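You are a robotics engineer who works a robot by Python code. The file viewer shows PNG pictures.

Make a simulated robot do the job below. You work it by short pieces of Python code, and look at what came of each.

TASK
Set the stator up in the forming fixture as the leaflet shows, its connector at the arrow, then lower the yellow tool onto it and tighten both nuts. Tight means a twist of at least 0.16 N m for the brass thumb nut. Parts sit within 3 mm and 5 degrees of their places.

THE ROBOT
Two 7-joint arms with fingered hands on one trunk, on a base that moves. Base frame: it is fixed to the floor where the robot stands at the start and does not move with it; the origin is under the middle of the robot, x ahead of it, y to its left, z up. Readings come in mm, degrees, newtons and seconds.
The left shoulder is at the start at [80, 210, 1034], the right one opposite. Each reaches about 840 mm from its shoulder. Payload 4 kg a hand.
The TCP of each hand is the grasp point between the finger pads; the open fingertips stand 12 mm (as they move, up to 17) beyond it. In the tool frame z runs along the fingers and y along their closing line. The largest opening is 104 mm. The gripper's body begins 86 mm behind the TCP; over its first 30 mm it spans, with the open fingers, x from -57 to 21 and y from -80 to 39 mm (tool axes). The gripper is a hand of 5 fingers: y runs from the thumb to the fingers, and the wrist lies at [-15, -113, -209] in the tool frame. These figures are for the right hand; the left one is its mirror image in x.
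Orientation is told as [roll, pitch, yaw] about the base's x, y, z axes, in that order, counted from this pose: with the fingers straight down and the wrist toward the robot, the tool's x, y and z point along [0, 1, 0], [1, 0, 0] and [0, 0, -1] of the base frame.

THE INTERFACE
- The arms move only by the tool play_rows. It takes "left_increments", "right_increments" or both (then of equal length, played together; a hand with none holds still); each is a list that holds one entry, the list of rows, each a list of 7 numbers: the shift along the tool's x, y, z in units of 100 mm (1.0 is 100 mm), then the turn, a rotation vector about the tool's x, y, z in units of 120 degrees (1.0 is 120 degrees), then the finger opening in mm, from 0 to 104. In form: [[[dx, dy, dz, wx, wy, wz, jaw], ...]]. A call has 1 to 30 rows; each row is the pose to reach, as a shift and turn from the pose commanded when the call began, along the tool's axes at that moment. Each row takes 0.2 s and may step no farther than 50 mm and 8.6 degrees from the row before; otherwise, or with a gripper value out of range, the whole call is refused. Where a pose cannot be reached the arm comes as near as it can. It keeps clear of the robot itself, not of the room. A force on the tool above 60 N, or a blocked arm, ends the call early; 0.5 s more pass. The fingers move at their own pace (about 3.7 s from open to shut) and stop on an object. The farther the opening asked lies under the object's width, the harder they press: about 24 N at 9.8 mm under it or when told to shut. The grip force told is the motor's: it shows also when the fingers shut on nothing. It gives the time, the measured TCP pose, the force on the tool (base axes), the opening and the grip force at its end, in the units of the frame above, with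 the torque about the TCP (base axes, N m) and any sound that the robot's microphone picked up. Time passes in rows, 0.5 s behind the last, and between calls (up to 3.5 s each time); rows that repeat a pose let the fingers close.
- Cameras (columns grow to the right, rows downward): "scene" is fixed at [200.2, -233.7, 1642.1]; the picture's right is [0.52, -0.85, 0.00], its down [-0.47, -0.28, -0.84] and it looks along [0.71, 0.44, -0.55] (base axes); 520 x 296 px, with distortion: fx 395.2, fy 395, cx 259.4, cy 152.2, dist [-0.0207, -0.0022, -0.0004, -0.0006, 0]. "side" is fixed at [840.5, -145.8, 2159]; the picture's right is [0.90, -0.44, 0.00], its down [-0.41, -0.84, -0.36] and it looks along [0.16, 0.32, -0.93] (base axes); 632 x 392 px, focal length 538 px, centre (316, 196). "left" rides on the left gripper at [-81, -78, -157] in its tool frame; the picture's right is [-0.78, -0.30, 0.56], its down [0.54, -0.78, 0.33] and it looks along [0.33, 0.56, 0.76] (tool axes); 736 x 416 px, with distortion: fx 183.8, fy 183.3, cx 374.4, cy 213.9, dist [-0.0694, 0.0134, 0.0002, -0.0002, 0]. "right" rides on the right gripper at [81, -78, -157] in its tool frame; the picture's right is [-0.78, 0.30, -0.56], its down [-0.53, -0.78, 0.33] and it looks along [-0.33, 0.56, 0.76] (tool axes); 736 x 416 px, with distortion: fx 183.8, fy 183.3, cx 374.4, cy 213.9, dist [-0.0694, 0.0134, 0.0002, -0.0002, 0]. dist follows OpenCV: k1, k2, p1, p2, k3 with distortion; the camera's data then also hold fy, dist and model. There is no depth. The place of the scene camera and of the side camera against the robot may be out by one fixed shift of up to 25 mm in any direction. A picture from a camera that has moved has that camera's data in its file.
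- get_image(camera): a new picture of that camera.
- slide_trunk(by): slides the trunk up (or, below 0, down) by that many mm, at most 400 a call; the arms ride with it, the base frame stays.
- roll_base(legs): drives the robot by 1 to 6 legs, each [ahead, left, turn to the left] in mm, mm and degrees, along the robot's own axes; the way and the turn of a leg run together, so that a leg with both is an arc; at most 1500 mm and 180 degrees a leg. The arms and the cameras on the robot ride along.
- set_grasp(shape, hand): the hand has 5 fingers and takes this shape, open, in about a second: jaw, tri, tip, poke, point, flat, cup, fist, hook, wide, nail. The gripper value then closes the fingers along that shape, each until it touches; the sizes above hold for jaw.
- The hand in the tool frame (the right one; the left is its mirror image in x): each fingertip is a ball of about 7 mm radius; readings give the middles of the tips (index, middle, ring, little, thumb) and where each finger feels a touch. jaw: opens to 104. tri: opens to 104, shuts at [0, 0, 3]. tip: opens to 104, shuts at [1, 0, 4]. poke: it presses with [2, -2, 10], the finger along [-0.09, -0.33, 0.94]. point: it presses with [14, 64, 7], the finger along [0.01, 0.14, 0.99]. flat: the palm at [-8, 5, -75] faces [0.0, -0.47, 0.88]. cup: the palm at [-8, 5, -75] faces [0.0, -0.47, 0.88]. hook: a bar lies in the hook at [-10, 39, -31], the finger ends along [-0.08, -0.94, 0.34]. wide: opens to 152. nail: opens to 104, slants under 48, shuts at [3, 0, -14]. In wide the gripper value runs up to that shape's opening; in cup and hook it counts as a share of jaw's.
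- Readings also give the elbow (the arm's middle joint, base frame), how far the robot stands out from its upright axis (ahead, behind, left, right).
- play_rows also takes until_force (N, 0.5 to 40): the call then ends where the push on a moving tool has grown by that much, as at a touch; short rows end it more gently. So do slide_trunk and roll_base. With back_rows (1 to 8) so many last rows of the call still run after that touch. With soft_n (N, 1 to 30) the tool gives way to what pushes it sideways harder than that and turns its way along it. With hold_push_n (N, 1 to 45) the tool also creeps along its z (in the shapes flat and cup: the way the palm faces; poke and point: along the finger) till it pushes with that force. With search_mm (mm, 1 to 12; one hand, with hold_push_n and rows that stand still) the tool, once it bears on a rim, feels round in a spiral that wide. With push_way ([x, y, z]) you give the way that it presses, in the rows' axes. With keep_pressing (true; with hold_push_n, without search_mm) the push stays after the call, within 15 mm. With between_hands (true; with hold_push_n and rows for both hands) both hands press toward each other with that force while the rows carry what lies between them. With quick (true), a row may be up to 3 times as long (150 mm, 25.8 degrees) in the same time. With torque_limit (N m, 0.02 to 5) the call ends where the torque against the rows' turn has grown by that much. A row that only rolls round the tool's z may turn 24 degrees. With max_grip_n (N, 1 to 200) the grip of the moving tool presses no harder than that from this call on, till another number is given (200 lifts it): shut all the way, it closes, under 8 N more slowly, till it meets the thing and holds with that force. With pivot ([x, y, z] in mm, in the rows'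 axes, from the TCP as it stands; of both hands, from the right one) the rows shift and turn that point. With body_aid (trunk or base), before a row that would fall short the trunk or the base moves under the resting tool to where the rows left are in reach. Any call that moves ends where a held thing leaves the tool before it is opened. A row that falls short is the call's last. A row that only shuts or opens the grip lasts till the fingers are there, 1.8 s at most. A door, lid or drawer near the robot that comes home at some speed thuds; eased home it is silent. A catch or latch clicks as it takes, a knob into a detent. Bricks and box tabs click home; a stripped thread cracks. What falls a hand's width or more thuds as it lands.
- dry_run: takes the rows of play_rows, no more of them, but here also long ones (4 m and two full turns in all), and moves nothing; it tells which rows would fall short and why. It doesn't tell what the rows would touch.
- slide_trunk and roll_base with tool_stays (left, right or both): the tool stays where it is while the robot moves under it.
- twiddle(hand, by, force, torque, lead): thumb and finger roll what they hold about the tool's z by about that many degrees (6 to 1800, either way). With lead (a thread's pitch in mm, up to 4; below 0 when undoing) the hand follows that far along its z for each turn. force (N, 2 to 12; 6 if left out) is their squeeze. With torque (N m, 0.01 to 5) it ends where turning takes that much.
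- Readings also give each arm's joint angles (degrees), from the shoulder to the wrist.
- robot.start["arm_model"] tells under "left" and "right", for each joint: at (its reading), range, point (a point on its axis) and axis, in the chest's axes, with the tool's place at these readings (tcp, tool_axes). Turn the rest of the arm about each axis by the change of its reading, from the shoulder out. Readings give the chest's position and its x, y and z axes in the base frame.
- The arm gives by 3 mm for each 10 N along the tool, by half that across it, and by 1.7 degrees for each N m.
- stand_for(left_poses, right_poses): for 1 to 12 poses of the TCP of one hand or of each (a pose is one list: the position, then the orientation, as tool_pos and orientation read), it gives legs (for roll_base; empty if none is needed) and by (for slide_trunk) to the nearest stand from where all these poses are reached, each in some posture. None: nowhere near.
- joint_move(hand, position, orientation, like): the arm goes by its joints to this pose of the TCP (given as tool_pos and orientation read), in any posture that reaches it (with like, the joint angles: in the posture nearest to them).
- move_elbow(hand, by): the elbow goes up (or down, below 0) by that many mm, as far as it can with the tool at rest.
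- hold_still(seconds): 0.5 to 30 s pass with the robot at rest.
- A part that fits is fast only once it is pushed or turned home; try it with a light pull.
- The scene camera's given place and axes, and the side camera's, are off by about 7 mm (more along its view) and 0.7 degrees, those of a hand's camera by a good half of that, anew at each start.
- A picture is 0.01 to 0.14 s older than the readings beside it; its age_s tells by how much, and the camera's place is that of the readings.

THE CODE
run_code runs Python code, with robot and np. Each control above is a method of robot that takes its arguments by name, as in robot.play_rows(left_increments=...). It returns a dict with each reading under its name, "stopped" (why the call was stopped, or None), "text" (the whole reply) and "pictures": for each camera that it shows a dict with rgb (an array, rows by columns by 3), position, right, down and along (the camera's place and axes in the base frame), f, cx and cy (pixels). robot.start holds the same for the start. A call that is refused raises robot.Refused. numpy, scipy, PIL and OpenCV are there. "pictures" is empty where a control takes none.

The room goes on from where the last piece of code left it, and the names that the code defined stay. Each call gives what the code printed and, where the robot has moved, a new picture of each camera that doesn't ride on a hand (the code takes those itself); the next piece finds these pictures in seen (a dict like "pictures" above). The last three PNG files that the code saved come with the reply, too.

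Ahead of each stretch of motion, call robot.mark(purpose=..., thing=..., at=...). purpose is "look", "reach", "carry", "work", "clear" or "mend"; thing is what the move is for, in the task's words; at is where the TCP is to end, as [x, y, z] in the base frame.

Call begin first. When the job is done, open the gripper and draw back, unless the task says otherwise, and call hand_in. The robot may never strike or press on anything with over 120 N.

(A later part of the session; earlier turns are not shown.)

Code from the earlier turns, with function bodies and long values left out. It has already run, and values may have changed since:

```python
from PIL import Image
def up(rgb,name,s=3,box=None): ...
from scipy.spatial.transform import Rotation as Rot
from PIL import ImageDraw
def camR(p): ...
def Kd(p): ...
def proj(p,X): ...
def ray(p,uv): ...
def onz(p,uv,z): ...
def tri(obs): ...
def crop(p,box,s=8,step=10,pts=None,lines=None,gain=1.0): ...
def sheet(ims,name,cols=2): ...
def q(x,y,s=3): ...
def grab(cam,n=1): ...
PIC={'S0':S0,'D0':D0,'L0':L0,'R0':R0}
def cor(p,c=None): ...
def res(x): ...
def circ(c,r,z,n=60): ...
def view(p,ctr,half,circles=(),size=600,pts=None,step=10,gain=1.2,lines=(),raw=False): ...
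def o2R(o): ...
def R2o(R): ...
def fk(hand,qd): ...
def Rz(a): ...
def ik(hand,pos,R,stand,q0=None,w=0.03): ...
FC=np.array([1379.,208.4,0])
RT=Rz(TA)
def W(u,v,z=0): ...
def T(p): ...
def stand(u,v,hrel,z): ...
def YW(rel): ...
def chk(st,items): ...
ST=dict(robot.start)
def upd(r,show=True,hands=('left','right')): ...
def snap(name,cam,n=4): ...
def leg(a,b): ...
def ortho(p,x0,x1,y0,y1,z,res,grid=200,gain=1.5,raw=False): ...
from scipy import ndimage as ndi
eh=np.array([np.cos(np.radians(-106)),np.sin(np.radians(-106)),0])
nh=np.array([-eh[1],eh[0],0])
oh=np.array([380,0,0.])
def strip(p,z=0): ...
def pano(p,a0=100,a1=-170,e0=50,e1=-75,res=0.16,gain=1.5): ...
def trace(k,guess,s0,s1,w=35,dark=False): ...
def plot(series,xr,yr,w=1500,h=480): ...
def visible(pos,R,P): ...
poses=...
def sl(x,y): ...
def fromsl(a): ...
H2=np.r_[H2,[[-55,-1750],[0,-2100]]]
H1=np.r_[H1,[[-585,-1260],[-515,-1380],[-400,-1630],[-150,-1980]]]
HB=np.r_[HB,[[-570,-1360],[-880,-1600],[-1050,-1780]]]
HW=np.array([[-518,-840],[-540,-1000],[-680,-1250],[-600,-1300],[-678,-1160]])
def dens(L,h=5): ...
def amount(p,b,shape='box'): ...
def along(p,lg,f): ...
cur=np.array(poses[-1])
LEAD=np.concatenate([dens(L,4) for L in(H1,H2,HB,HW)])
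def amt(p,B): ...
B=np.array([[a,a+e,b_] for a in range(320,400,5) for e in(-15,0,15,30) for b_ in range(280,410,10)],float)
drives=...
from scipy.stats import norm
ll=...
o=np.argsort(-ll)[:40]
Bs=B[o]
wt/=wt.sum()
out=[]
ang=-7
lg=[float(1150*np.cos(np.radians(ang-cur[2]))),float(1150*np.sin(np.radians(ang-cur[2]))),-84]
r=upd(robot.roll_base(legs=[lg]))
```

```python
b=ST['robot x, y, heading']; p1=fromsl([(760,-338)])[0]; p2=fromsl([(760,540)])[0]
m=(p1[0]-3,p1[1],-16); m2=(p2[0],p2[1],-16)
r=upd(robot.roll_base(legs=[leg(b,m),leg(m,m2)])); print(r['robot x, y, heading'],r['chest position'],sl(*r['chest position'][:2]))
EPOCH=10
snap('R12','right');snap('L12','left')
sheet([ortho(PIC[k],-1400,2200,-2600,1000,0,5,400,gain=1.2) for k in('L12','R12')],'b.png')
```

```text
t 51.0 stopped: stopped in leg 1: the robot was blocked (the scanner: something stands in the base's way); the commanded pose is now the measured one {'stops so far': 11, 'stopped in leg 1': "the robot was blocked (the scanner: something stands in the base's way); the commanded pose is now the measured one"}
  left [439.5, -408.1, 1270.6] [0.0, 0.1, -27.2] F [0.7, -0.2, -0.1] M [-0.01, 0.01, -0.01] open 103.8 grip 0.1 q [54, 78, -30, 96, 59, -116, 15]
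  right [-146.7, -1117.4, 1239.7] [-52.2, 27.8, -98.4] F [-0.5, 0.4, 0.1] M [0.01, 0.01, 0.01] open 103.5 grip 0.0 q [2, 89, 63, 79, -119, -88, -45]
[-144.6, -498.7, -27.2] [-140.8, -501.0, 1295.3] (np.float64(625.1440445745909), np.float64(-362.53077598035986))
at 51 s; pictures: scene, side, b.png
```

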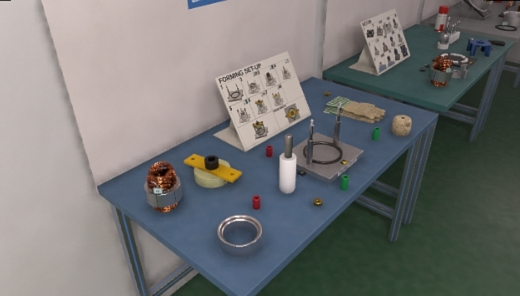

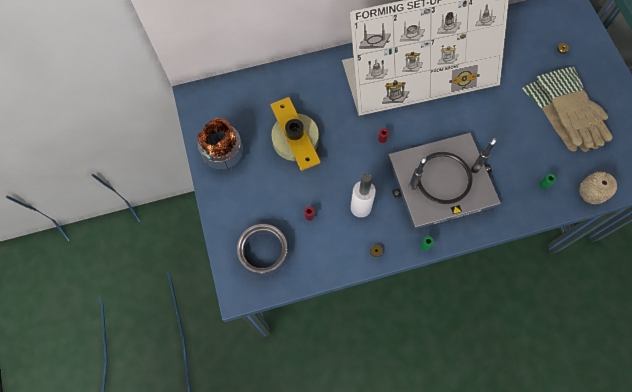

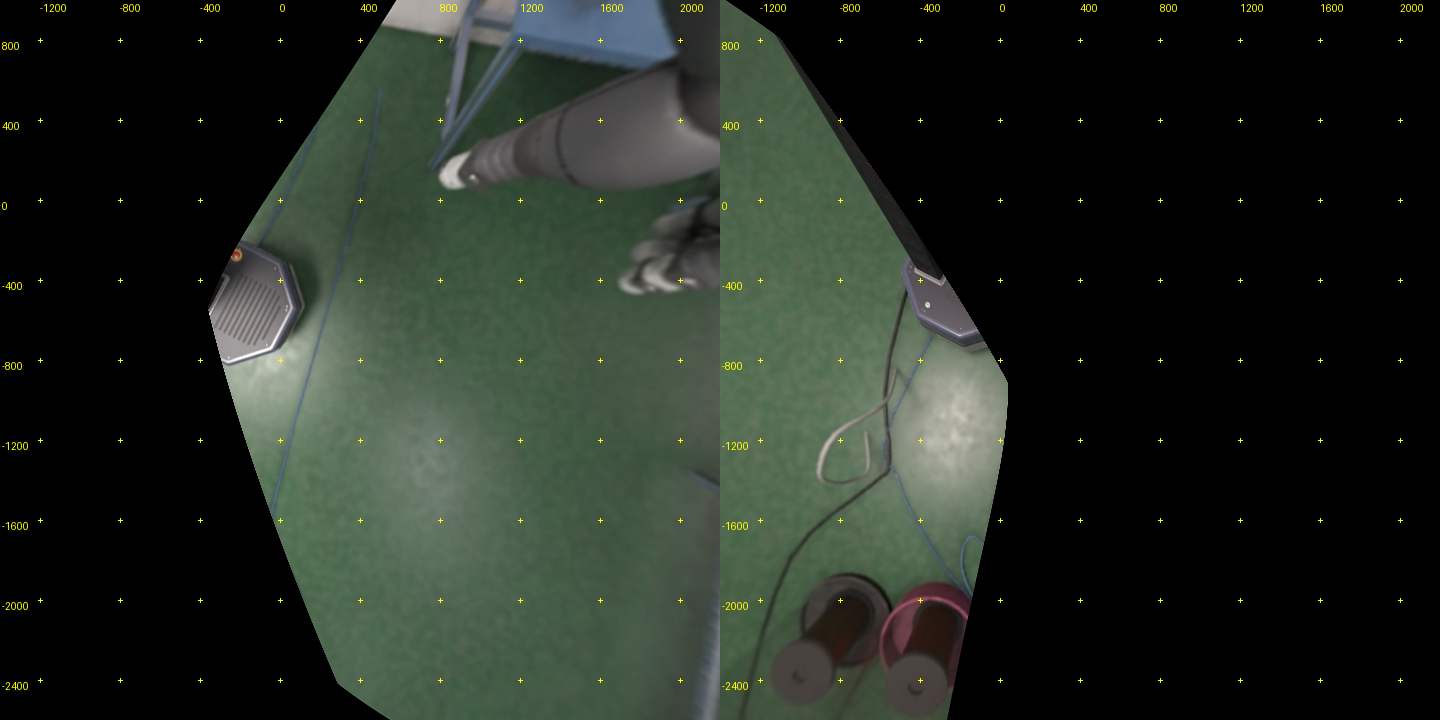

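```python
poses+= [(-107.3,-378.6,-37.3),(-140.8,-501.0,-27.2)]
drives+=[(7,lg if False else [float(1150*np.cos(np.radians(22.1))),float(1150*np.sin(np.radians(22.1))),-84],8.1/84),(8,leg((-109.2,-374.8,-37.1),m),10/21.1)]
from scipy.spatial import cKDTree
LP=np.concatenate([dens(L,1.5) for L in(H1,H2,HB)]); tree=cKDTree(LP)
def wheels(p,pq): return np.array([[-pq[0],pq[1]],[-pq[0],-pq[1]],[pq[0],pq[1]],[pq[0],-pq[1]]])@Rz(p[2])[:2,:2].T+p[:2]
ends=[1,1,2,3,4,5,5,6,7,7,8,9]
res_=[]
for p_ in range(110,200,3):
    for q_ in range(90,240,4):
        dist=lambda p:tree.query(wheels(np.array(p),(p_,q_)))[0].min()
        at=[dist(poses[e]) for e in ends]
        nx=[dist(along(np.array(poses[e]),lg_,16/max(np.hypot(lg_[0],lg_[1]),abs(np.radians(lg_[2]))*450))) for e,(i,lg_,fs) in zip(ends,drives) if fs is not None]
        fr=min(dist(along(np.array(poses[i]),leg(poses[i],poses[i+1]),f)) for i in range(9) for f in np.linspace(0,1,8))
        res_.append((max(nx)-fr,p_,q_,round(fr,1),np.round(at),np.round(nx)))
res_.sort(key=lambda t:t[0])
for t in res_[:12]: print(t)
```

```text
(np.float64(-0.9015426140195686), 146, 150, np.float64(39.8), array([47., 47., 42., 57., 46., 40., 40., 40., 43., 43., 45., 43.]), array([30., 29., 39., 32., 39., 25., 34., 28., 30., 26., 35.]))
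(np.float64(-0.8839890395158747), 146, 154, np.float64(39.7), array([45., 45., 40., 56., 46., 40., 40., 40., 42., 42., 45., 43.]), array([28., 27., 37., 32., 39., 25., 34., 27., 30., 26., 35.]))
(np.float64(-0.8830320791658011), 143, 154, np.float64(36.7), array([43., 43., 37., 59., 43., 37., 37., 37., 45., 45., 42., 40.]), array([25., 24., 34., 29., 36., 22., 31., 30., 33., 23., 32.]))
(np.float64(-0.7064445353900553), 143, 150, np.float64(36.8), array([45., 45., 39., 60., 43., 37., 37., 37., 46., 46., 43., 40.]), array([27., 26., 36., 29., 36., 22., 31., 30., 33., 23., 32.]))
(np.float64(0.5884764673146421), 143, 158, np.float64(35.1), array([41., 41., 35., 57., 43., 37., 37., 37., 44., 44., 41., 40.]), array([23., 22., 32., 29., 36., 22., 31., 29., 32., 22., 32.]))
(np.float64(0.768230732403353), 146, 146, np.float64(39.8), array([49., 49., 44., 59., 46., 40., 40., 40., 44., 44., 46., 43.]), array([32., 31., 41., 32., 39., 25., 34., 28., 31., 27., 35.]))
(np.float64(0.9595288956429542), 146, 158, np.float64(37.8), array([44., 44., 38., 55., 46., 40., 40., 40., 41., 41., 44., 43.]), array([26., 25., 35., 32., 39., 25., 34., 26., 29., 25., 35.]))
(np.float64(1.1390666715689477), 143, 146, np.float64(36.8), array([47., 47., 41., 61., 43., 37., 37., 37., 46., 46., 43., 40.]), array([29., 28., 38., 29., 36., 22., 31., 31., 34., 24., 32.]))
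(np.float64(1.7585191405171088), 140, 154, np.float64(33.7), array([40., 40., 34., 62., 40., 34., 34., 34., 48., 48., 39., 37.]), array([23., 22., 31., 26., 33., 19., 28., 32., 35., 20., 29.]))
(np.float64(2.0270437384165945), 140, 158, np.float64(32.5), array([38., 38., 32., 60., 40., 34., 34., 34., 47., 47., 38., 37.]), array([21., 20., 30., 26., 33., 19., 28., 32., 35., 19., 29.]))
(np.float64(2.1182486914769143), 149, 150, np.float64(39.7), array([50., 50., 44., 54., 49., 43., 43., 43., 40., 40., 48., 46.]), array([32., 31., 41., 35., 42., 28., 37., 25., 28., 29., 38.]))
(np.float64(2.442742473337752), 143, 162, np.float64(33.2), array([39., 39., 33., 56., 43., 37., 37., 37., 43., 43., 41., 40.]), array([21., 20., 30., 29., 36., 22., 31., 28., 31., 21., 32.]))
at 51 s; pictures: none, as the robot has not moved
```

```python
PQ=(147,151)
def basepose():
    c=ST['chest position']; ax=np.array(ST['chest axes']); b=ST['robot x, y, heading']
    return np.array([(c[0]+b[0])/2,(c[1]+b[1])/2,b[2]+((np.degrees(np.arctan2(ax[0,1],ax[0,0]))-b[2]+180)%360-180)/2])
def drive(wps,go=True,**kw):
    b=basepose(); legs=[]; a=b
    for w in wps:
        w=np.array(w,float); w[2]=a[2]+(w[2]-a[2]+180)%360-180
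        lg=leg(a,w); legs.append(lg)
        print(np.round(lg),'wheel clearance',np.round(np.min([tree.query(wheels(along(a,lg,f),PQ))[0] for f in np.linspace(0.05,1,40)],0))); a=w
    if go:
        r=upd(robot.roll_base(legs=legs,**kw)); print(r['robot x, y, heading'],r['chest position'],'uv',T(np.r_[basepose()[:2],0]),'out',r['stands out']); return r
robot.mark(purpose='mend',thing='getting the base off the leads on the floor',at=[865,240,825])
r=drive([(-135,-330,-27.3),(115,180,-25)])
EPOCH=11
snap('L13','left');snap('D13','side',6)
sheet([ortho(PIC[k],-700,1100,-300,1300,0,2.2,200,gain=1.5) for k in('L13','D13')],'b.png')
```

```text
[-71. 155.  -0.] wheel clearance [ 53.  50. 172. 175.]
[ -0. 568.   2.] wheel clearance [122. 119. 137. 166.]
t 55.6 stopped: None {'stops so far': 11}
  left [689.5, 292.8, 1271.3] [0.0, 0.2, -24.6] F [-0.4, 0.5, 0.0] M [-0.03, 0.02, 0.0] open 103.8 grip 0.1 q [54, 78, -30, 96, 59, -116, 15]
  right [134.7, -442.1, 1238.8] [-52.0, 27.9, -95.6] F [-0.2, -0.4, -0.4] M [0.03, 0.01, -0.02] open 103.5 grip 0.0 q [2, 89, 63, 79, -119, -88, -45]
[108.2, 178.2, -24.8] [112.2, 174.0, 1294.7] uv [-1243.47  -254.3      0.  ] out [555.0, 270.0, 519.0, 633.0]
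at 56 s; pictures: scene, side, b.png
```

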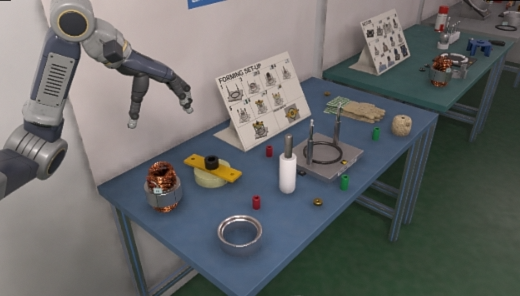

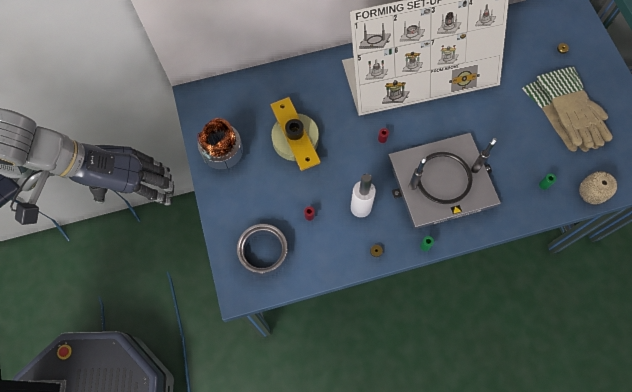

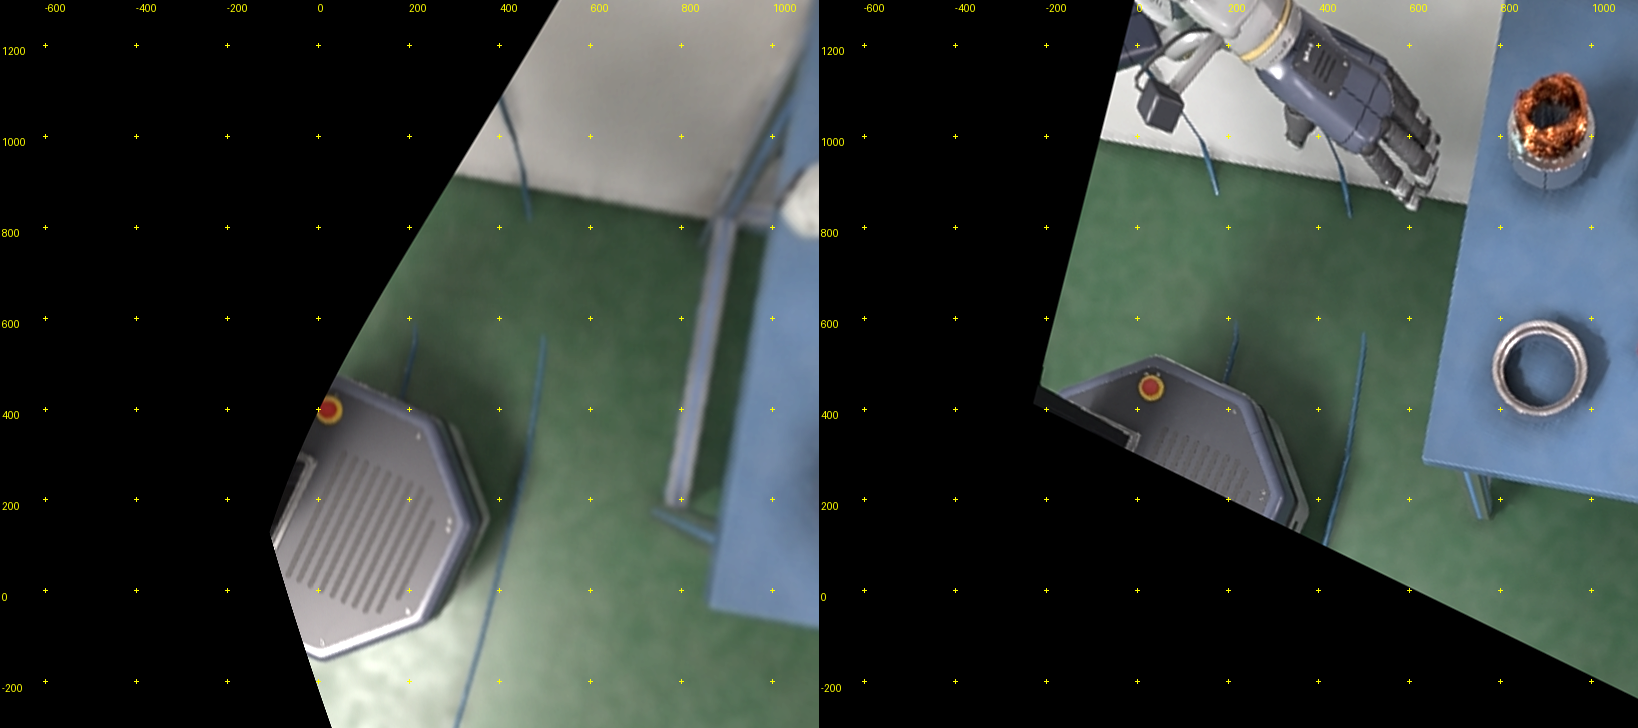

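```python
from scipy.spatial.transform import Slerp
JAW={'left':104.,'right':104.}
def pose(h): return np.array(ST[h+'_tool_pos'],float),o2R(ST[h+'_orientation'])
def asR(o): o=np.array(o,float); return o if o.shape==(3,3) else o2R(o)
def mkpath(h,wps,rnd=50):
    p0,R0_=pose(h); P=[p0]+[np.array(w[0],float) for w in wps]; Rs=[R0_]
    for w in wps: Rs.append(Rs[-1] if w[1] is None else asR(w[1]))
    P=np.array(P); Q=Rot.from_matrix(Rs)
    seg=np.maximum(np.maximum(np.linalg.norm(np.diff(P,axis=0),axis=1),np.degrees((Q[1:]*Q[:-1].inv()).magnitude())*5.9),1e-3)
    c=np.r_[0,np.cumsum(seg)]; n=max(int(c[-1]),20); t=np.linspace(0,c[-1],n+1)
    X=np.c_[[np.interp(t,c,P[:,i]) for i in range(3)]].T; qq=Slerp(c,Q)(np.clip(t,0,c[-1])).as_quat()
    for i in range(1,len(qq)):
        if qq[i]@qq[i-1]<0: qq[i]*=-1
    A=np.c_[X,qq]; k=int(min(rnd/(t[1]-t[0]),n-1))
    if len(wps)>1 and k>0:
        E=np.r_[2*A[0]-A[k:0:-1],A,2*A[-1]-A[-2:-k-2:-1]]; A=ndi.uniform_filter1d(E,2*k+1,axis=0)[k:-k]
    return A,c[-1]
def mkrows(left=None,right=None,jl=None,jr=None,v=38,rnd=50,n=None,hold=0,ease=True):
    paths={h:mkpath(h,w,rnd) for h,w in(('left',left),('right',right)) if w is not None}
    L=max(p[1] for p in paths.values())
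    if n is None:
        n=1
        while True:
            w=np.minimum(np.minimum(np.arange(1,n+1),np.arange(n,0,-1))/3,1) if ease else np.ones(n)
            if w.sum()*v>=L: break
            n+=1
    w=np.minimum(np.minimum(np.arange(1,n+1),np.arange(n,0,-1))/3,1) if ease else np.ones(n)
    f=np.cumsum(w)/w.sum(); out={}
    for h,(A,_) in paths.items():
        p0,R0_=pose(h); j={'left':jl,'right':jr}[h]; j=JAW[h] if j is None else j; rows=[]
        for fi in f:
            a=np.array([np.interp(fi*(len(A)-1),np.arange(len(A)),A[:,i]) for i in range(7)])
            rv=np.degrees(Rot.from_matrix(R0_.T@Rot.from_quat(a[3:]).as_matrix()).as_rotvec())
            rows.append([float(x) for x in np.r_[R0_.T@(a[:3]-p0)/100,rv/120,j]])
        out[h+'_increments']=[rows+[rows[-1]]*hold]
    return out
def move(left=None,right=None,jl=None,jr=None,v=38,rnd=50,n=None,hold=0,ease=True,dry=False,show=True,**kw):
    rows=mkrows(left,right,jl,jr,v,rnd,n,hold,ease)
    if dry:
        r=robot.dry_run(**rows); print(len(list(rows.values())[0][0]),'rows;',r['text']); return r
    r=robot.play_rows(**rows,**kw)
    if jl is not None: JAW['left']=jl
    if jr is not None: JAW['right']=jr
    return upd(r,show,[k[:-11] for k in rows])
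def RF(p,o=None):
    b=basepose(); P=Rz(b[2])@np.array(p,float)+[b[0],b[1],0]
    return (P,None if o is None else Rz(b[2])@asR(o))
wl=[RF((330,470,1080),(0,0,45)),RF((130,500,860),(0,0,90))]
wr=[RF((130,-500,860),(0,0,-90))]
move(wl,wr,dry=True)
for h,sg in(('left',1),('right',-1)):
    for qd in([0,3,-90*sg,20,0,0,0],[0,3,0,15,0,0,0],[0,3,0,15,90*sg,0,0],[0,3,0,15,-90*sg,0,0],[45*sg,0,-90*sg,15,0,0,0]):
        p,R,pts=fk(h,qd); print(h,qd,np.round(p),np.round(R2o(R)),np.round(pts[3]),np.round(pts[5]))
```

```text
17 rows; every row is in reach
left fingertips at the last pose, as now bent (base frame): [[468.0, 627.0, 856.0], [453.0, 635.0, 855.0], [438.0, 643.0, 859.0], [423.0, 647.0, 878.0], [413.0, 523.0, 857.0]]
right fingertips at the last pose, as now bent (base frame): [[0.0, -387.0, 858.0], [-16.0, -381.0, 857.0], [-31.0, -374.0, 861.0], [-44.0, -366.0, 880.0], [44.0, -278.0, 859.0]]
left [0, 3, -90, 20, 0, 0, 0] [ 107.   61. -808.] [  3.  17. -89.] [  94.  229. -299.] [ 109.  108. -574.]
left [0, 3, 0, 15, 0, 0, 0] [ 226.  195. -814.] [ 0. 19.  0.] [  74.  209. -300.] [ 186.  209. -579.]
left [0, 3, 0, 15, 90, 0, 0] [ 274.  174. -798.] [-22.  35.  77.] [  74.  209. -300.] [ 186.  209. -579.]
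left [0, 3, 0, 15, -90, 0, 0] [ 245.  245. -807.] [ 22.  35. -77.] [  74.  209. -300.] [ 186.  209. -579.]
left [45, 0, -90, 15, 0, 0, 0] [ 142.  126. -821.] [  0.  22. -45.] [  64.  223. -299.] [ 133.  155. -584.]
right [0, 3, 90, 20, 0, 0, 0] [ 137. -359. -807.] [  3.  17. -89.] [  94. -191. -300.] [ 109. -312. -574.]
right [0, 3, 0, 15, 0, 0, 0] [ 226. -195. -814.] [ 0. 19.  0.] [  74. -211. -301.] [ 186. -211. -580.]
right [0, 3, 0, 15, -90, 0, 0] [ 245. -246. -808.] [-22.  35.  77.] [  74. -211. -301.] [ 186. -211. -580.]
right [0, 3, 0, 15, 90, 0, 0] [ 274. -175. -799.] [ 22.  35. -77.] [  74. -211. -301.] [ 186. -211. -580.]
right [-45, 0, 90, 15, 0, 0, 0] [ 163. -273. -821.] [  0.  22. -45.] [  64. -197. -300.] [ 133. -265. -585.]
at 56 s; pictures: scene, side
```

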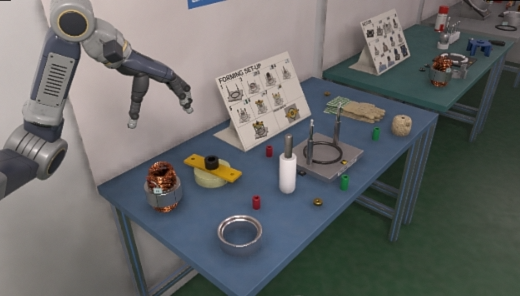

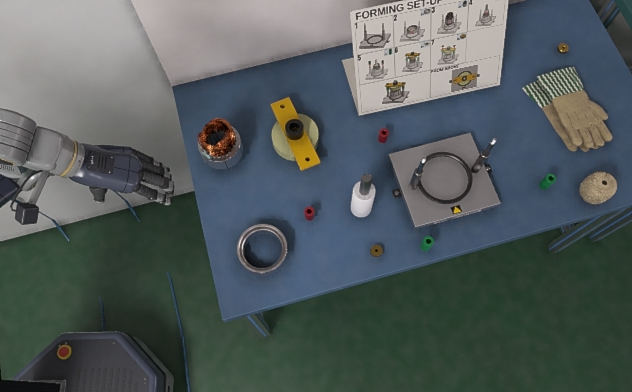

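```python
QR=[30,70,-40,90,50,-80,15]
robot.mark(purpose='mend',thing='arms drawn in, to get the base off the leads by the wall',at=[float(x) for x in wl[-1][0]])
r=move(wl,wr,v=44); print(r['stands out'],r['chest position'],r['left_elbow'],r['right_elbow'])
snap('L14','left',8);snap('R14','right')
sheet([ortho(PIC[k],-900,900,-300,1300,0,2,100,gain=1.5) for k in('L14','R14')],'b.png')
up(PIC['L14']['rgb'],'a.png',2)
```

```text
t 59.8 stopped: None {"left joints allow a turn about the tool's z of": [110.0, -80.0], "right joints allow a turn about the tool's z of": [50.0, -240.0], 'stops so far': 11}
  left [438.6, 577.9, 859.9] [0.1, 0.2, 65.2] F [0.8, -0.2, 0.7] M [0.0, 0.01, 0.0] open 103.8 grip 0.0 q [88, -18, -6, 115, -7, -60, 9]
  right [18.1, -332.2, 861.2] [-0.1, -0.1, -114.8] F [-1.2, 0.1, -0.4] M [0.03, 0.0, -0.02] open 103.6 grip 0.1 q [-10, 47, 132, 115, -6, -53, -48]
[382.0, 270.0, 579.0, 578.0] [112.4, 175.7, 1294.8] [217.4, 234.3, 1016.5] [322.8, -92.5, 1102.3]
at 60 s; pictures: scene, side, b.png, a.png
```

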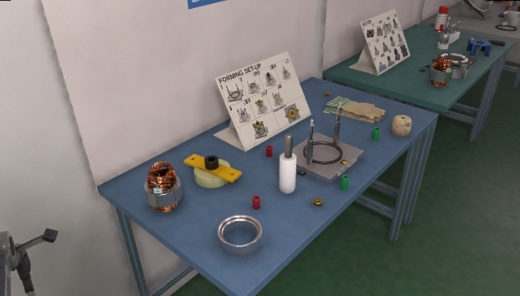

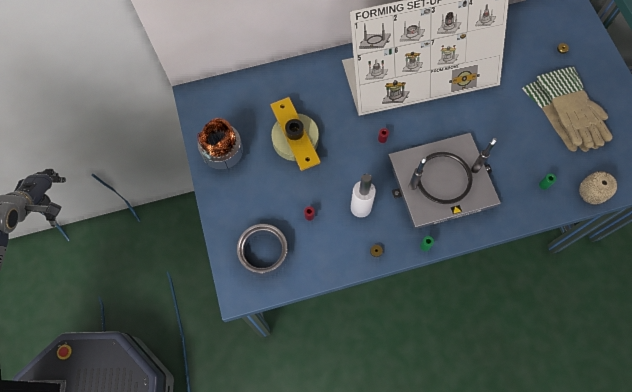

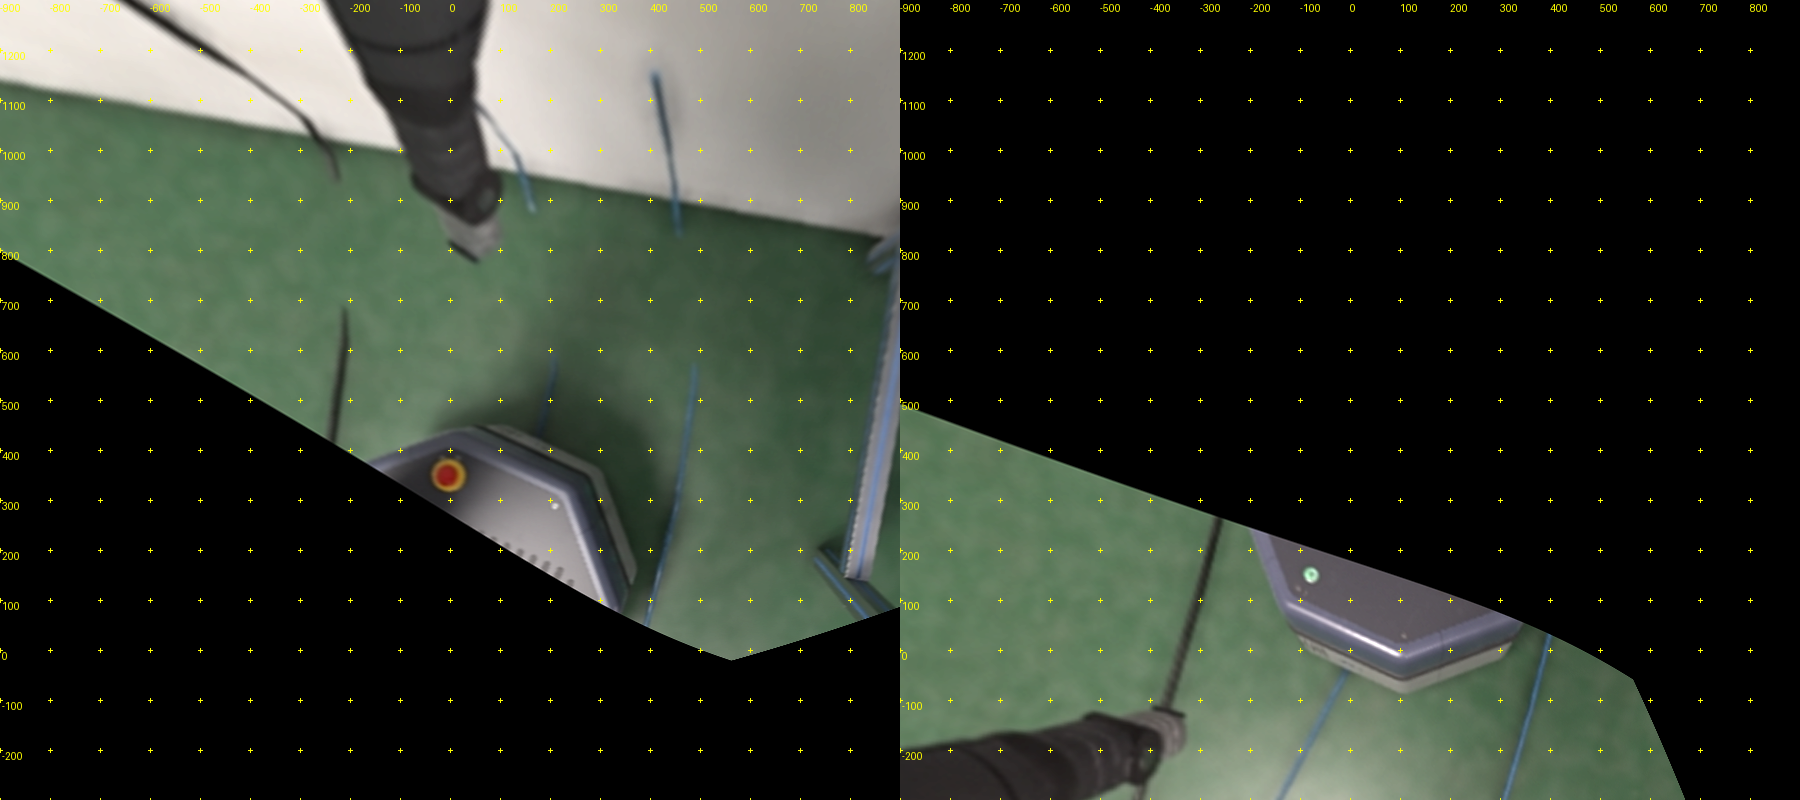

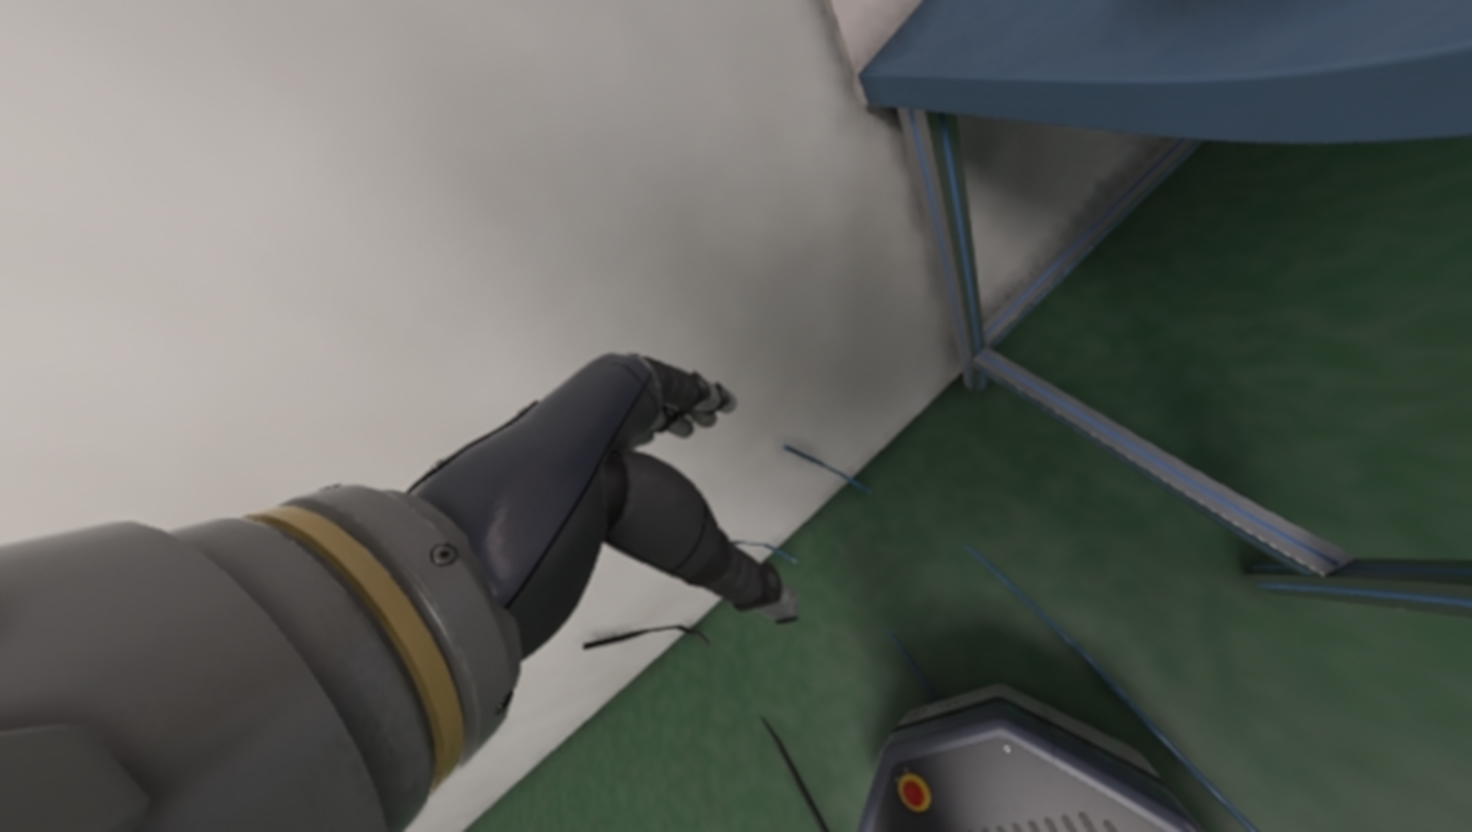

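```python
H1=np.r_[[[213,592],[216,560]],H1[1:]]; H2=np.r_[[[496,572]],H2[1:]]
HB=np.r_[[[-210,683],[-210,620],[-238,400],[-272,230],[-322,50]],HB[1:]]
RIS=[np.array([[-222,940],[-225,1020]]),np.array([[170,876],[165,950]]),np.array([[462,828],[455,900]])]
LP=np.concatenate([dens(L,3) for L in[H1,H2,HB,HW]+RIS]); tree=cKDTree(LP)
BODY=np.concatenate([dens(L,8) for L in RIS+[HW,np.array([W(-625,-170)[:2],W(-625,500)[:2]]),np.array([W(-625,-170)[:2],W(-580,-170)[:2]])]])
gx=np.arange(-1500,1400,4.); gy=np.arange(-1300,1400,4.); GX,GY=np.meshgrid(gx,gy,indexing='ij'); GP=np.c_[GX.ravel(),GY.ravel()]
DL=tree.query(GP)[0].reshape(GX.shape); DWALL=(516-(GP-FC[:2])@RT[:2,1]).reshape(GX.shape); DB=np.minimum(cKDTree(BODY).query(GP)[0].reshape(GX.shape),DWALL)
def samp(D,x,y): return ndi.map_coordinates(D,[(np.ravel(x)-gx[0])/4,(np.ravel(y)-gy[0])/4],order=1,mode='nearest').reshape(np.shape(x))
oc=np.array([[274*np.cos(a),274*np.sin(a)] for a in np.radians(22.5+45*np.arange(9))]); OUT=dens(oc,26.2)
def clear(x,y,h,parts=False):
    c,s_=np.cos(np.radians(h)),np.sin(np.radians(h)); f=lambda D,a,b:samp(D,x+c*a-s_*b,y+s_*a+c*b)
    w=np.min([f(DL,a*PQ[0],b*PQ[1]) for a in(-1,1) for b in(-1,1)],0)-40
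    bd=np.minimum(np.min([f(DB,a,b) for a,b in OUT],0),f(DB,0,0)-253)-8
    sh=np.min([f(DWALL,80,210*b) for b in(-1,1)],0)-95
    return (w,bd,sh) if parts else np.minimum(np.minimum(w,bd),sh)
xs=np.arange(-700,900,12.); ys=np.arange(-500,850,12.); hs=np.arange(-300,260,3.)
XX,YY=np.meshgrid(xs,ys,indexing='ij'); CL=np.stack([clear(XX,YY,h) for h in hs],-1)
b=basepose(); i0=(np.abs(xs-b[0]).argmin(),np.abs(ys-b[1]).argmin(),np.abs(hs-b[2]).argmin())
for thr in(-20,-10,0,10,15,20,25,30,35,40,50):
    lab,_=ndi.label(CL>thr,np.ones((3,3,3))); comp=lab==lab[i0]
    print(thr,'left exit',comp[0].any(),'right exit',comp[-1,:10].any())
```

```text
-20 left exit True right exit False
-10 left exit True right exit False
0 left exit True right exit False
10 left exit True right exit False
15 left exit False right exit False
20 left exit False right exit False
25 left exit False right exit False
30 left exit False right exit False
35 left exit False right exit False
40 left exit False right exit False
50 left exit False right exit False
at 60 s; pictures: none, as the robot has not moved
```

```python
from scipy.sparse import coo_matrix
from scipy.sparse.csgraph import dijkstra
lab,_=ndi.label(CL>8,np.ones((3,3,3))); comp=lab==lab[i0]; comp[:,ys<100]=False
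idx=-np.ones(CL.shape,int); I=np.argwhere(comp); idx[comp]=np.arange(len(I)); E=[[],[],[]]
cost=1+(60/np.clip(CL[comp],8,200))**2
for d in [(a,b_,c) for a in(-1,0,1) for b_ in(-1,0,1) for c in(-1,0,1) if (a,b_,c)>(0,0,0)]:
    J=I+d; ok=((J>=0)&(J<CL.shape)).all(1); j=np.full(len(I),-1); j[ok]=idx[tuple(J[ok].T)]; ok=j>=0
    E[0].append(np.where(ok)[0]);E[1].append(j[ok]);E[2].append(np.linalg.norm(d)*(cost[ok]+cost[j[ok]]))
G=coo_matrix((np.concatenate(E[2]),(np.concatenate(E[0]),np.concatenate(E[1]))),shape=(len(I),)*2)
D,pred=dijkstra(G,False,idx[i0],True); g=np.where(I[:,0]==0)[0]; k=g[D[g].argmin()]; path=[]
while k>=0: path.append([xs[I[k,0]],ys[I[k,1]],hs[I[k,2]]]); k=pred[k]
path=np.array(path[::-1])
for p in path[::4]: print(p,np.round(clear(*p,True)))
def drawpath(path,name):
    im=Image.new('RGB',(1500,1200),'white'); d=ImageDraw.Draw(im); f=lambda p:(p[0]+850,1150-p[1])
    for L in[H1,H2,HB]+RIS: d.line([f(p) for p in L],fill='black',width=12)
    d.line([f(W(-3000,516)),f(W(0,516))],fill='gray',width=3)
    Wp=np.array([wheels(p,PQ) for p in path])
    for i,c in enumerate(['red','orange','green','blue']): d.line([f(p) for p in Wp[:,i]],fill=c,width=3)
    d.line([f(p) for p in path],fill='purple'); im.resize((1000,800)).save(name)
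drawpath(path,'a.png')
```

```text
[116. 172. -24.] [ 81. 336. 494.]
[116. 220. -24.] [ 97. 342. 446.]
[128. 268. -21.] [101. 330. 391.]
[140. 316. -21.] [103. 281. 341.]
[152. 364. -18.] [100. 234. 286.]
[164. 412. -15.] [ 95. 189. 231.]
[176. 460.  -6.] [ 85. 152. 169.]
[164. 508.   6.] [ 75. 105. 115.]
[128. 520.  18.] [ 75.  77. 111.]
[104. 556.  30.] [62. 65. 90.]
[ 92. 568.  42.] [ 41.  51. 101.]
[ 68. 592.  54.] [ 30.  29. 110.]
[ 44. 616.  66.] [ 20.  28. 126.]
[ 20. 628.  78.] [ 13.  16. 159.]
[-16. 640.  90.] [ 19.  38. 125.]
[-40. 652. 102.] [31. 41. 80.]
[-76. 652. 114.] [36. 55. 55.]
[-100.  628.  126.] [59. 63. 60.]
[-124.  592.  138.] [78. 92. 86.]
[-172.  592.  150.] [74. 89. 91.]
[-208.  580.  162.] [ 83.  79. 114.]
[-220.  580.  174.] [105.  97. 132.]
[-232.  580.  186.] [ 85.  96. 158.]
[-256.  592.  198.] [ 69.  68. 183.]
[-304.  616.  210.] [ 76.  73. 206.]
[-328.  628.  222.] [ 52.  57. 241.]
[-340.  664.  234.] [ 33.  33. 254.]
[-388.  688.  246.] [ 40.  37. 286.]
[-436.  688.  249.] [ 54.  51. 306.]
[-484.  688.  249.] [ 79.  83. 314.]
[-532.  676.  249.] [109. 114. 335.]
[-580.  676.  249.] [152. 123. 343.]
[-628.  676.  249.] [197. 131. 351.]
[-676.  676.  249.] [243. 140. 360.]
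at 60 s; pictures: a.png
```

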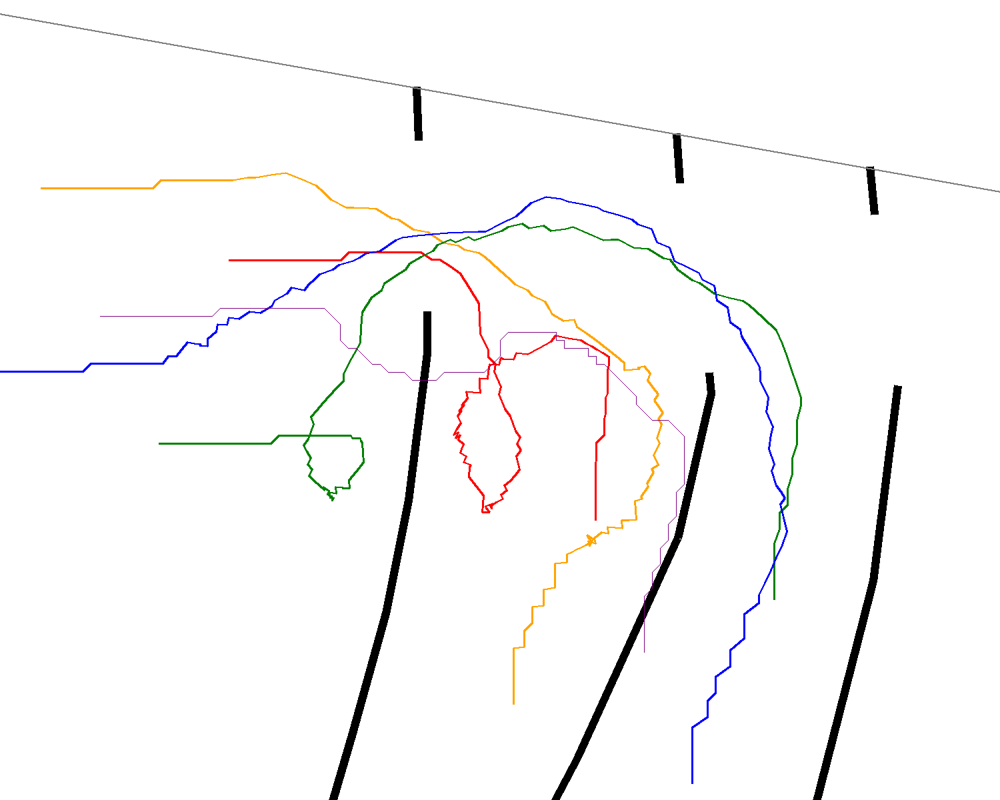

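```python
from scipy.optimize import minimize
def along_v(p,lg,f):
    th=lg[2]*f; a=np.radians(p[2]+th/2); k=f*np.sinc(th/360)
    return np.c_[p[0]+k*(np.cos(a)*lg[0]-np.sin(a)*lg[1]),p[1]+k*(np.sin(a)*lg[0]+np.cos(a)*lg[1]),p[2]+th]
def full(wp): return np.concatenate([along_v(a,leg(a,b_),np.linspace(0,1,50)) for a,b_ in zip(wp[:-1],wp[1:])])
start=basepose(); endp=np.array([-800,600,250.])
w0=np.array([[165,500,5],[20,628,78],[-76,650,114],[-240,580,190],[-385,690,245]],float)
def obj(x):
    P=full(np.r_[[start],x.reshape(-1,3),[endp]]); c=clear(*P.T); return np.log(np.exp(-c/6).sum())*6+np.log(np.exp(-c/25).sum())*12
s=minimize(obj,w0.ravel(),method='Powell',options=dict(maxiter=8,xtol=.2)); WP=np.r_[s.x.reshape(-1,3),[endp]]
print(WP)
for a,b_ in zip(np.r_[[start],WP[:-1]],WP): print(np.round(leg(a,b_)),np.round(np.min(clear(*full([a,b_]).T,True),1)))
qh=[85,-13,0,8,0,0,0]
for h in('left','right'):
    p,R,pts=fk(h,qh); print(np.round(p),np.round(R2o(R)),np.round(pts[3]),np.round(pts[5]))
    A=np.array(ST['chest axes']).T; P=A@p+ST['chest position']
    robot.mark(purpose='mend',thing='arms drawn in, to get the base off the leads by the wall',at=[float(x) for x in P])
    try:
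        r=upd(robot.joint_move(hand=h,position=[float(x) for x in P],orientation=[float(x) for x in R2o(A@R)],like=qh),hands=[h]); print(r['stands out'],r['chest position'],r[h+'_elbow'])
    except robot.Refused as e: print('refused',e)
```

```text
[[ 138.33  426.65  -19.8 ]
 [  16.41  614.41   75.52]
 [ -84.08  654.16  118.73]
 [-224.68  504.07  172.51]
 [-420.57  679.44  257.04]
 [-800.    600.    250.  ]]
[-69. 242.   5.] [ 59. 173. 230.]
[-23. 251.  95.] [17. 19. 90.]
[53. 97. 43.] [17. 20. 45.]
[ 32. 211.  54.] [42. 39. 45.]
[  67. -281.   85.] [ 25.  21. 187.]
[ 184. -342.   -7.] [ 41.  47. 342.]
[  81.   60. -820.] [-0. 42. 85.] [  71.  122. -287.] [  71.  116. -588.]
t 63.4 stopped: None {'stops so far': 11}
  left [210.6, 197.5, 476.0] [0.1, 41.8, 60.6] F [0.2, 0.1, 0.1] M [0.03, -0.02, 0.0] open 103.8 grip 0.1 q [86, -13, 0, 8, 3, 0, -4]
[382.0, 270.0, 278.0, 578.0] [110.1, 175.9, 1295.7] [230.4, 256.8, 1006.7]
[  81.  -61. -820.] [  0.  42. -85.] [  71. -125. -288.] [  71. -118. -588.]
t 69.2 stopped: None {'stops so far': 11}
  right [157.2, 86.3, 476.1] [0.2, 41.9, -109.6] F [-0.3, 0.1, -1.6] M [0.03, -0.01, 0.03] open 103.6 grip 0.0 q [83, -13, -3, 8, 7, 0, -2]
[270.0, 270.0, 279.0, 282.0] [109.4, 176.2, 1295.5] [122.3, 34.8, 1008.6]
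at 69 s; pictures: scene, side
```

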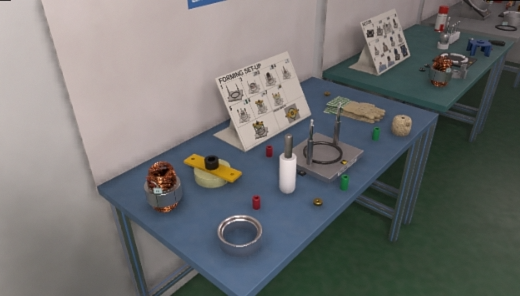

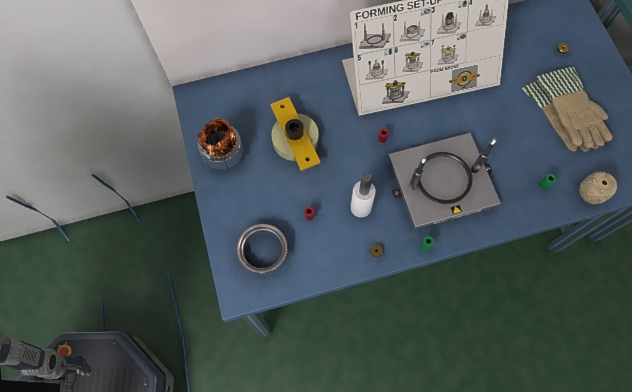

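```python
robot.mark(purpose='mend',thing='getting the base off the leads on the floor',at=[865,240,825])
mid=along(WP[0],leg(WP[0],WP[1]),0.65)
for wps in([WP[0],mid],[WP[1],WP[2],WP[3]],[WP[4],WP[5]]):
    r=drive(wps)
    if r['stopped']: break
EPOCH=12
snap('L15','left');snap('R15','right')
sheet([ortho(PIC[k],-1500,700,-300,1300,0,3,200,gain=1.5) for k in('L15','R15')],'b.png')
```

```text
[-67. 242.   5.] wheel clearance [133. 134. 118.  99.]
[-15. 163.  62.] wheel clearance [97. 82. 85. 89.]
t 73.6 stopped: None {'stops so far': 11}
  left [112.3, 677.7, 475.1] [0.0, 42.0, 128.1] F [-0.6, -0.2, 0.0] M [0.01, 0.0, -0.02] open 103.8 grip 0.1 q [86, -13, 0, 8, 3, 0, -4]
  right [193.0, 587.1, 475.6] [0.3, 41.8, -42.1] F [0.8, 0.1, 0.8] M [-0.01, 0.01, 0.01] open 103.6 grip 0.1 q [82, -13, -3, 8, 7, 0, -2]
[94.5, 578.5, 42.8] [91.7, 577.7, 1294.8] uv [-1330.81   138.47     0.  ] out [270.0, 270.0, 280.0, 281.0]
[-8. 86. 33.] wheel clearance [ 57.  60. 117.  73.]
[53. 97. 43.] wheel clearance [57. 58. 71. 94.]
[ 32. 211.  54.] wheel clearance [ 85. 102.  91.  99.]
t 80.2 stopped: None {'stops so far': 11}
  left [-308.5, 451.8, 474.9] [0.0, 41.9, -101.2] F [-0.2, 0.4, -0.5] M [-0.01, 0.04, -0.02] open 103.8 grip 0.1 q [86, -13, 1, 8, 3, 0, -4]
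  right [-292.4, 571.7, 475.5] [0.2, 41.9, 88.7] F [-0.1, -0.3, -0.6] M [0.01, -0.03, 0.03] open 103.6 grip 0.0 q [82, -13, -3, 8, 7, 0, -2]
[-223.1, 502.0, 173.7] [-220.1, 502.2, 1296.8] uv [-1627.3      8.46     0.  ] out [270.0, 270.0, 278.0, 283.0]
[  65. -284.   83.] wheel clearance [ 65. 101.  75. 155.]
[ 184. -342.   -7.] wheel clearance [111. 342. 100. 400.]
t 86.3 stopped: None {'stops so far': 11, 'cut short': 'leg 1'}
  left [-764.4, 509.7, 475.9] [0.0, 41.9, -25.3] F [-0.1, 0.6, 0.1] M [-0.02, -0.02, -0.01] open 103.8 grip 0.1 q [86, -13, 1, 8, 3, 0, -4]
  right [-877.5, 555.0, 475.2] [0.2, 41.9, 164.8] F [0.4, 0.0, 0.0] M [-0.01, -0.02, 0.0] open 103.6 grip 0.1 q [82, -13, -3, 8, 7, 0, -2]
[-791.7, 610.4, -110.6] [-792.0, 608.2, 1295.7] uv [-2207.51    13.99     0.  ] out [270.0, 270.0, 281.0, 281.0]
at 86 s; pictures: scene, side, b.png
```

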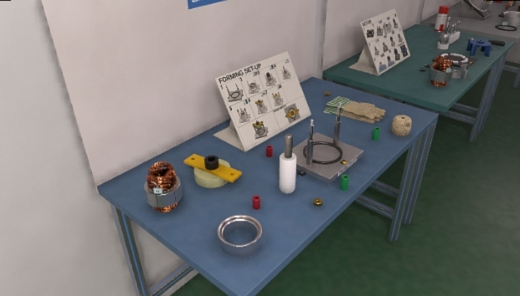

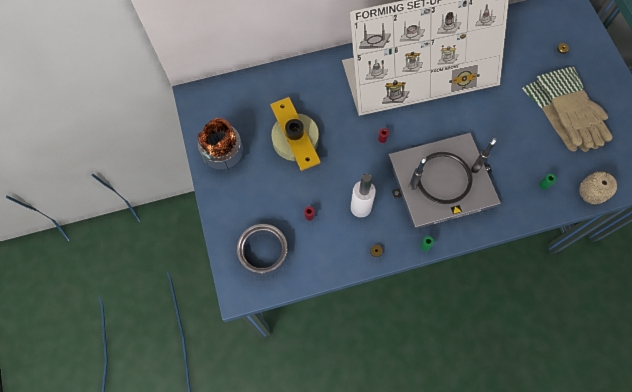

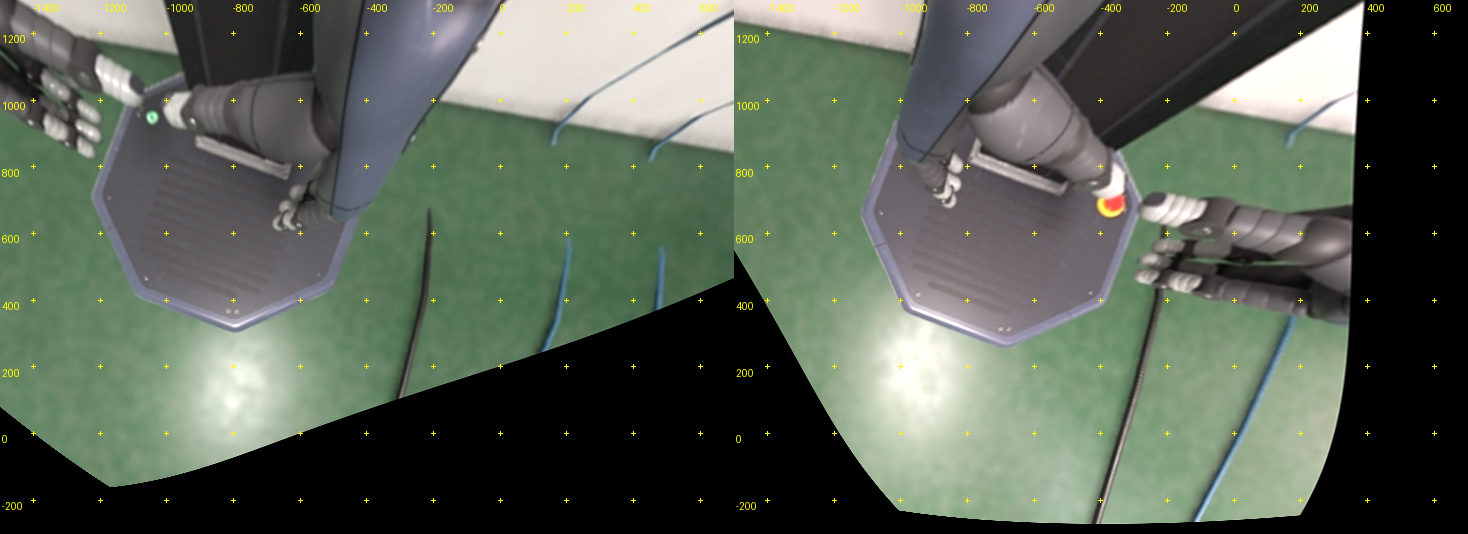

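```python
b=basepose(); stN=(b[0],b[1],b[2],1296)
for h,sg in(('left',1),('right',-1)):
    P,R=RF((480,200*sg,1140),(0,-20,0)); qd,e,pts=ik(h,P,R,stN,[30,45,-50,100,25,-75,15]); print(np.round(qd),e)
    robot.mark(purpose='mend',thing='way round the machine to the bench',at=[float(x) for x in P])
    try: r=upd(robot.joint_move(hand=h,position=[float(x) for x in P],orientation=[float(x) for x in R2o(R)],like=[float(x) for x in qd]),hands=[h])
    except robot.Refused as e: print('refused',e)
r=drive([(-1480,-650,-116),(-1980,-2000,-108),(-2300,-3400,-92)])
EPOCH=13
snap('L16','left');snap('R16','right')
sheet([ortho(PIC[k],-4400,1600,-9000,-2400,0,8,400,gain=1.5) for k in('L16','R16')],'b.png')
sheet([pano(PIC[k],20,-180,25,-60,0.14) for k in('L16','R16')],'a.png',1)
```

```text
[ 43.  35. -47. 129.  15. -94.  22.] 0.011707176673862599
t 91.8 stopped: None {'stops so far': 11}
  left [-772.5, 90.3, 1139.9] [-0.1, -19.7, -110.3] F [0.2, 0.0, -0.1] M [-0.04, 0.01, -0.01] open 103.8 grip 0.1 q [66, 85, -86, 129, 36, -72, 70]
[ 42.  36. -47. 128.  14. -95.  22.] 0.011839035343981721
t 97.7 stopped: None {'stops so far': 11}
  right [-1147.6, 229.7, 1140.0] [-0.1, -20.1, -110.5] F [0.1, -0.5, 0.6] M [0.01, -0.02, 0.01] open 103.6 grip 0.1 q [66, 84, -86, 130, 36, -73, 69]
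[1428. -134.   -5.] wheel clearance [419. 705. 479. 776.]
[1440.   42.    8.] wheel clearance [665. 967. 674. 975.]
[1439.  -72.   16.] wheel clearance [ 792. 1061.  977. 1206.]
t 122.0 stopped: None {'stops so far': 11}
  left [-2224.9, -3880.9, 1139.5] [0.1, -19.7, -95.0] F [-0.6, -0.4, 0.6] M [0.0, -0.01, 0.04] open 103.8 grip 0.0 q [66, 85, -86, 130, 36, -72, 70]
  right [-2622.6, -3846.0, 1139.1] [-0.1, -20.0, -95.2] F [-0.7, -0.3, 0.1] M [0.02, 0.01, 0.0] open 103.6 grip 0.1 q [66, 84, -86, 130, 36, -73, 69]
[-2382.5, -3387.5, -95.0] [-2382.1, -3391.1, 1293.3] uv [-3072.09 -4201.55     0.  ] out [549.0, 270.0, 556.0, 555.0]
at 122 s; pictures: scene, side, b.png, a.png
```

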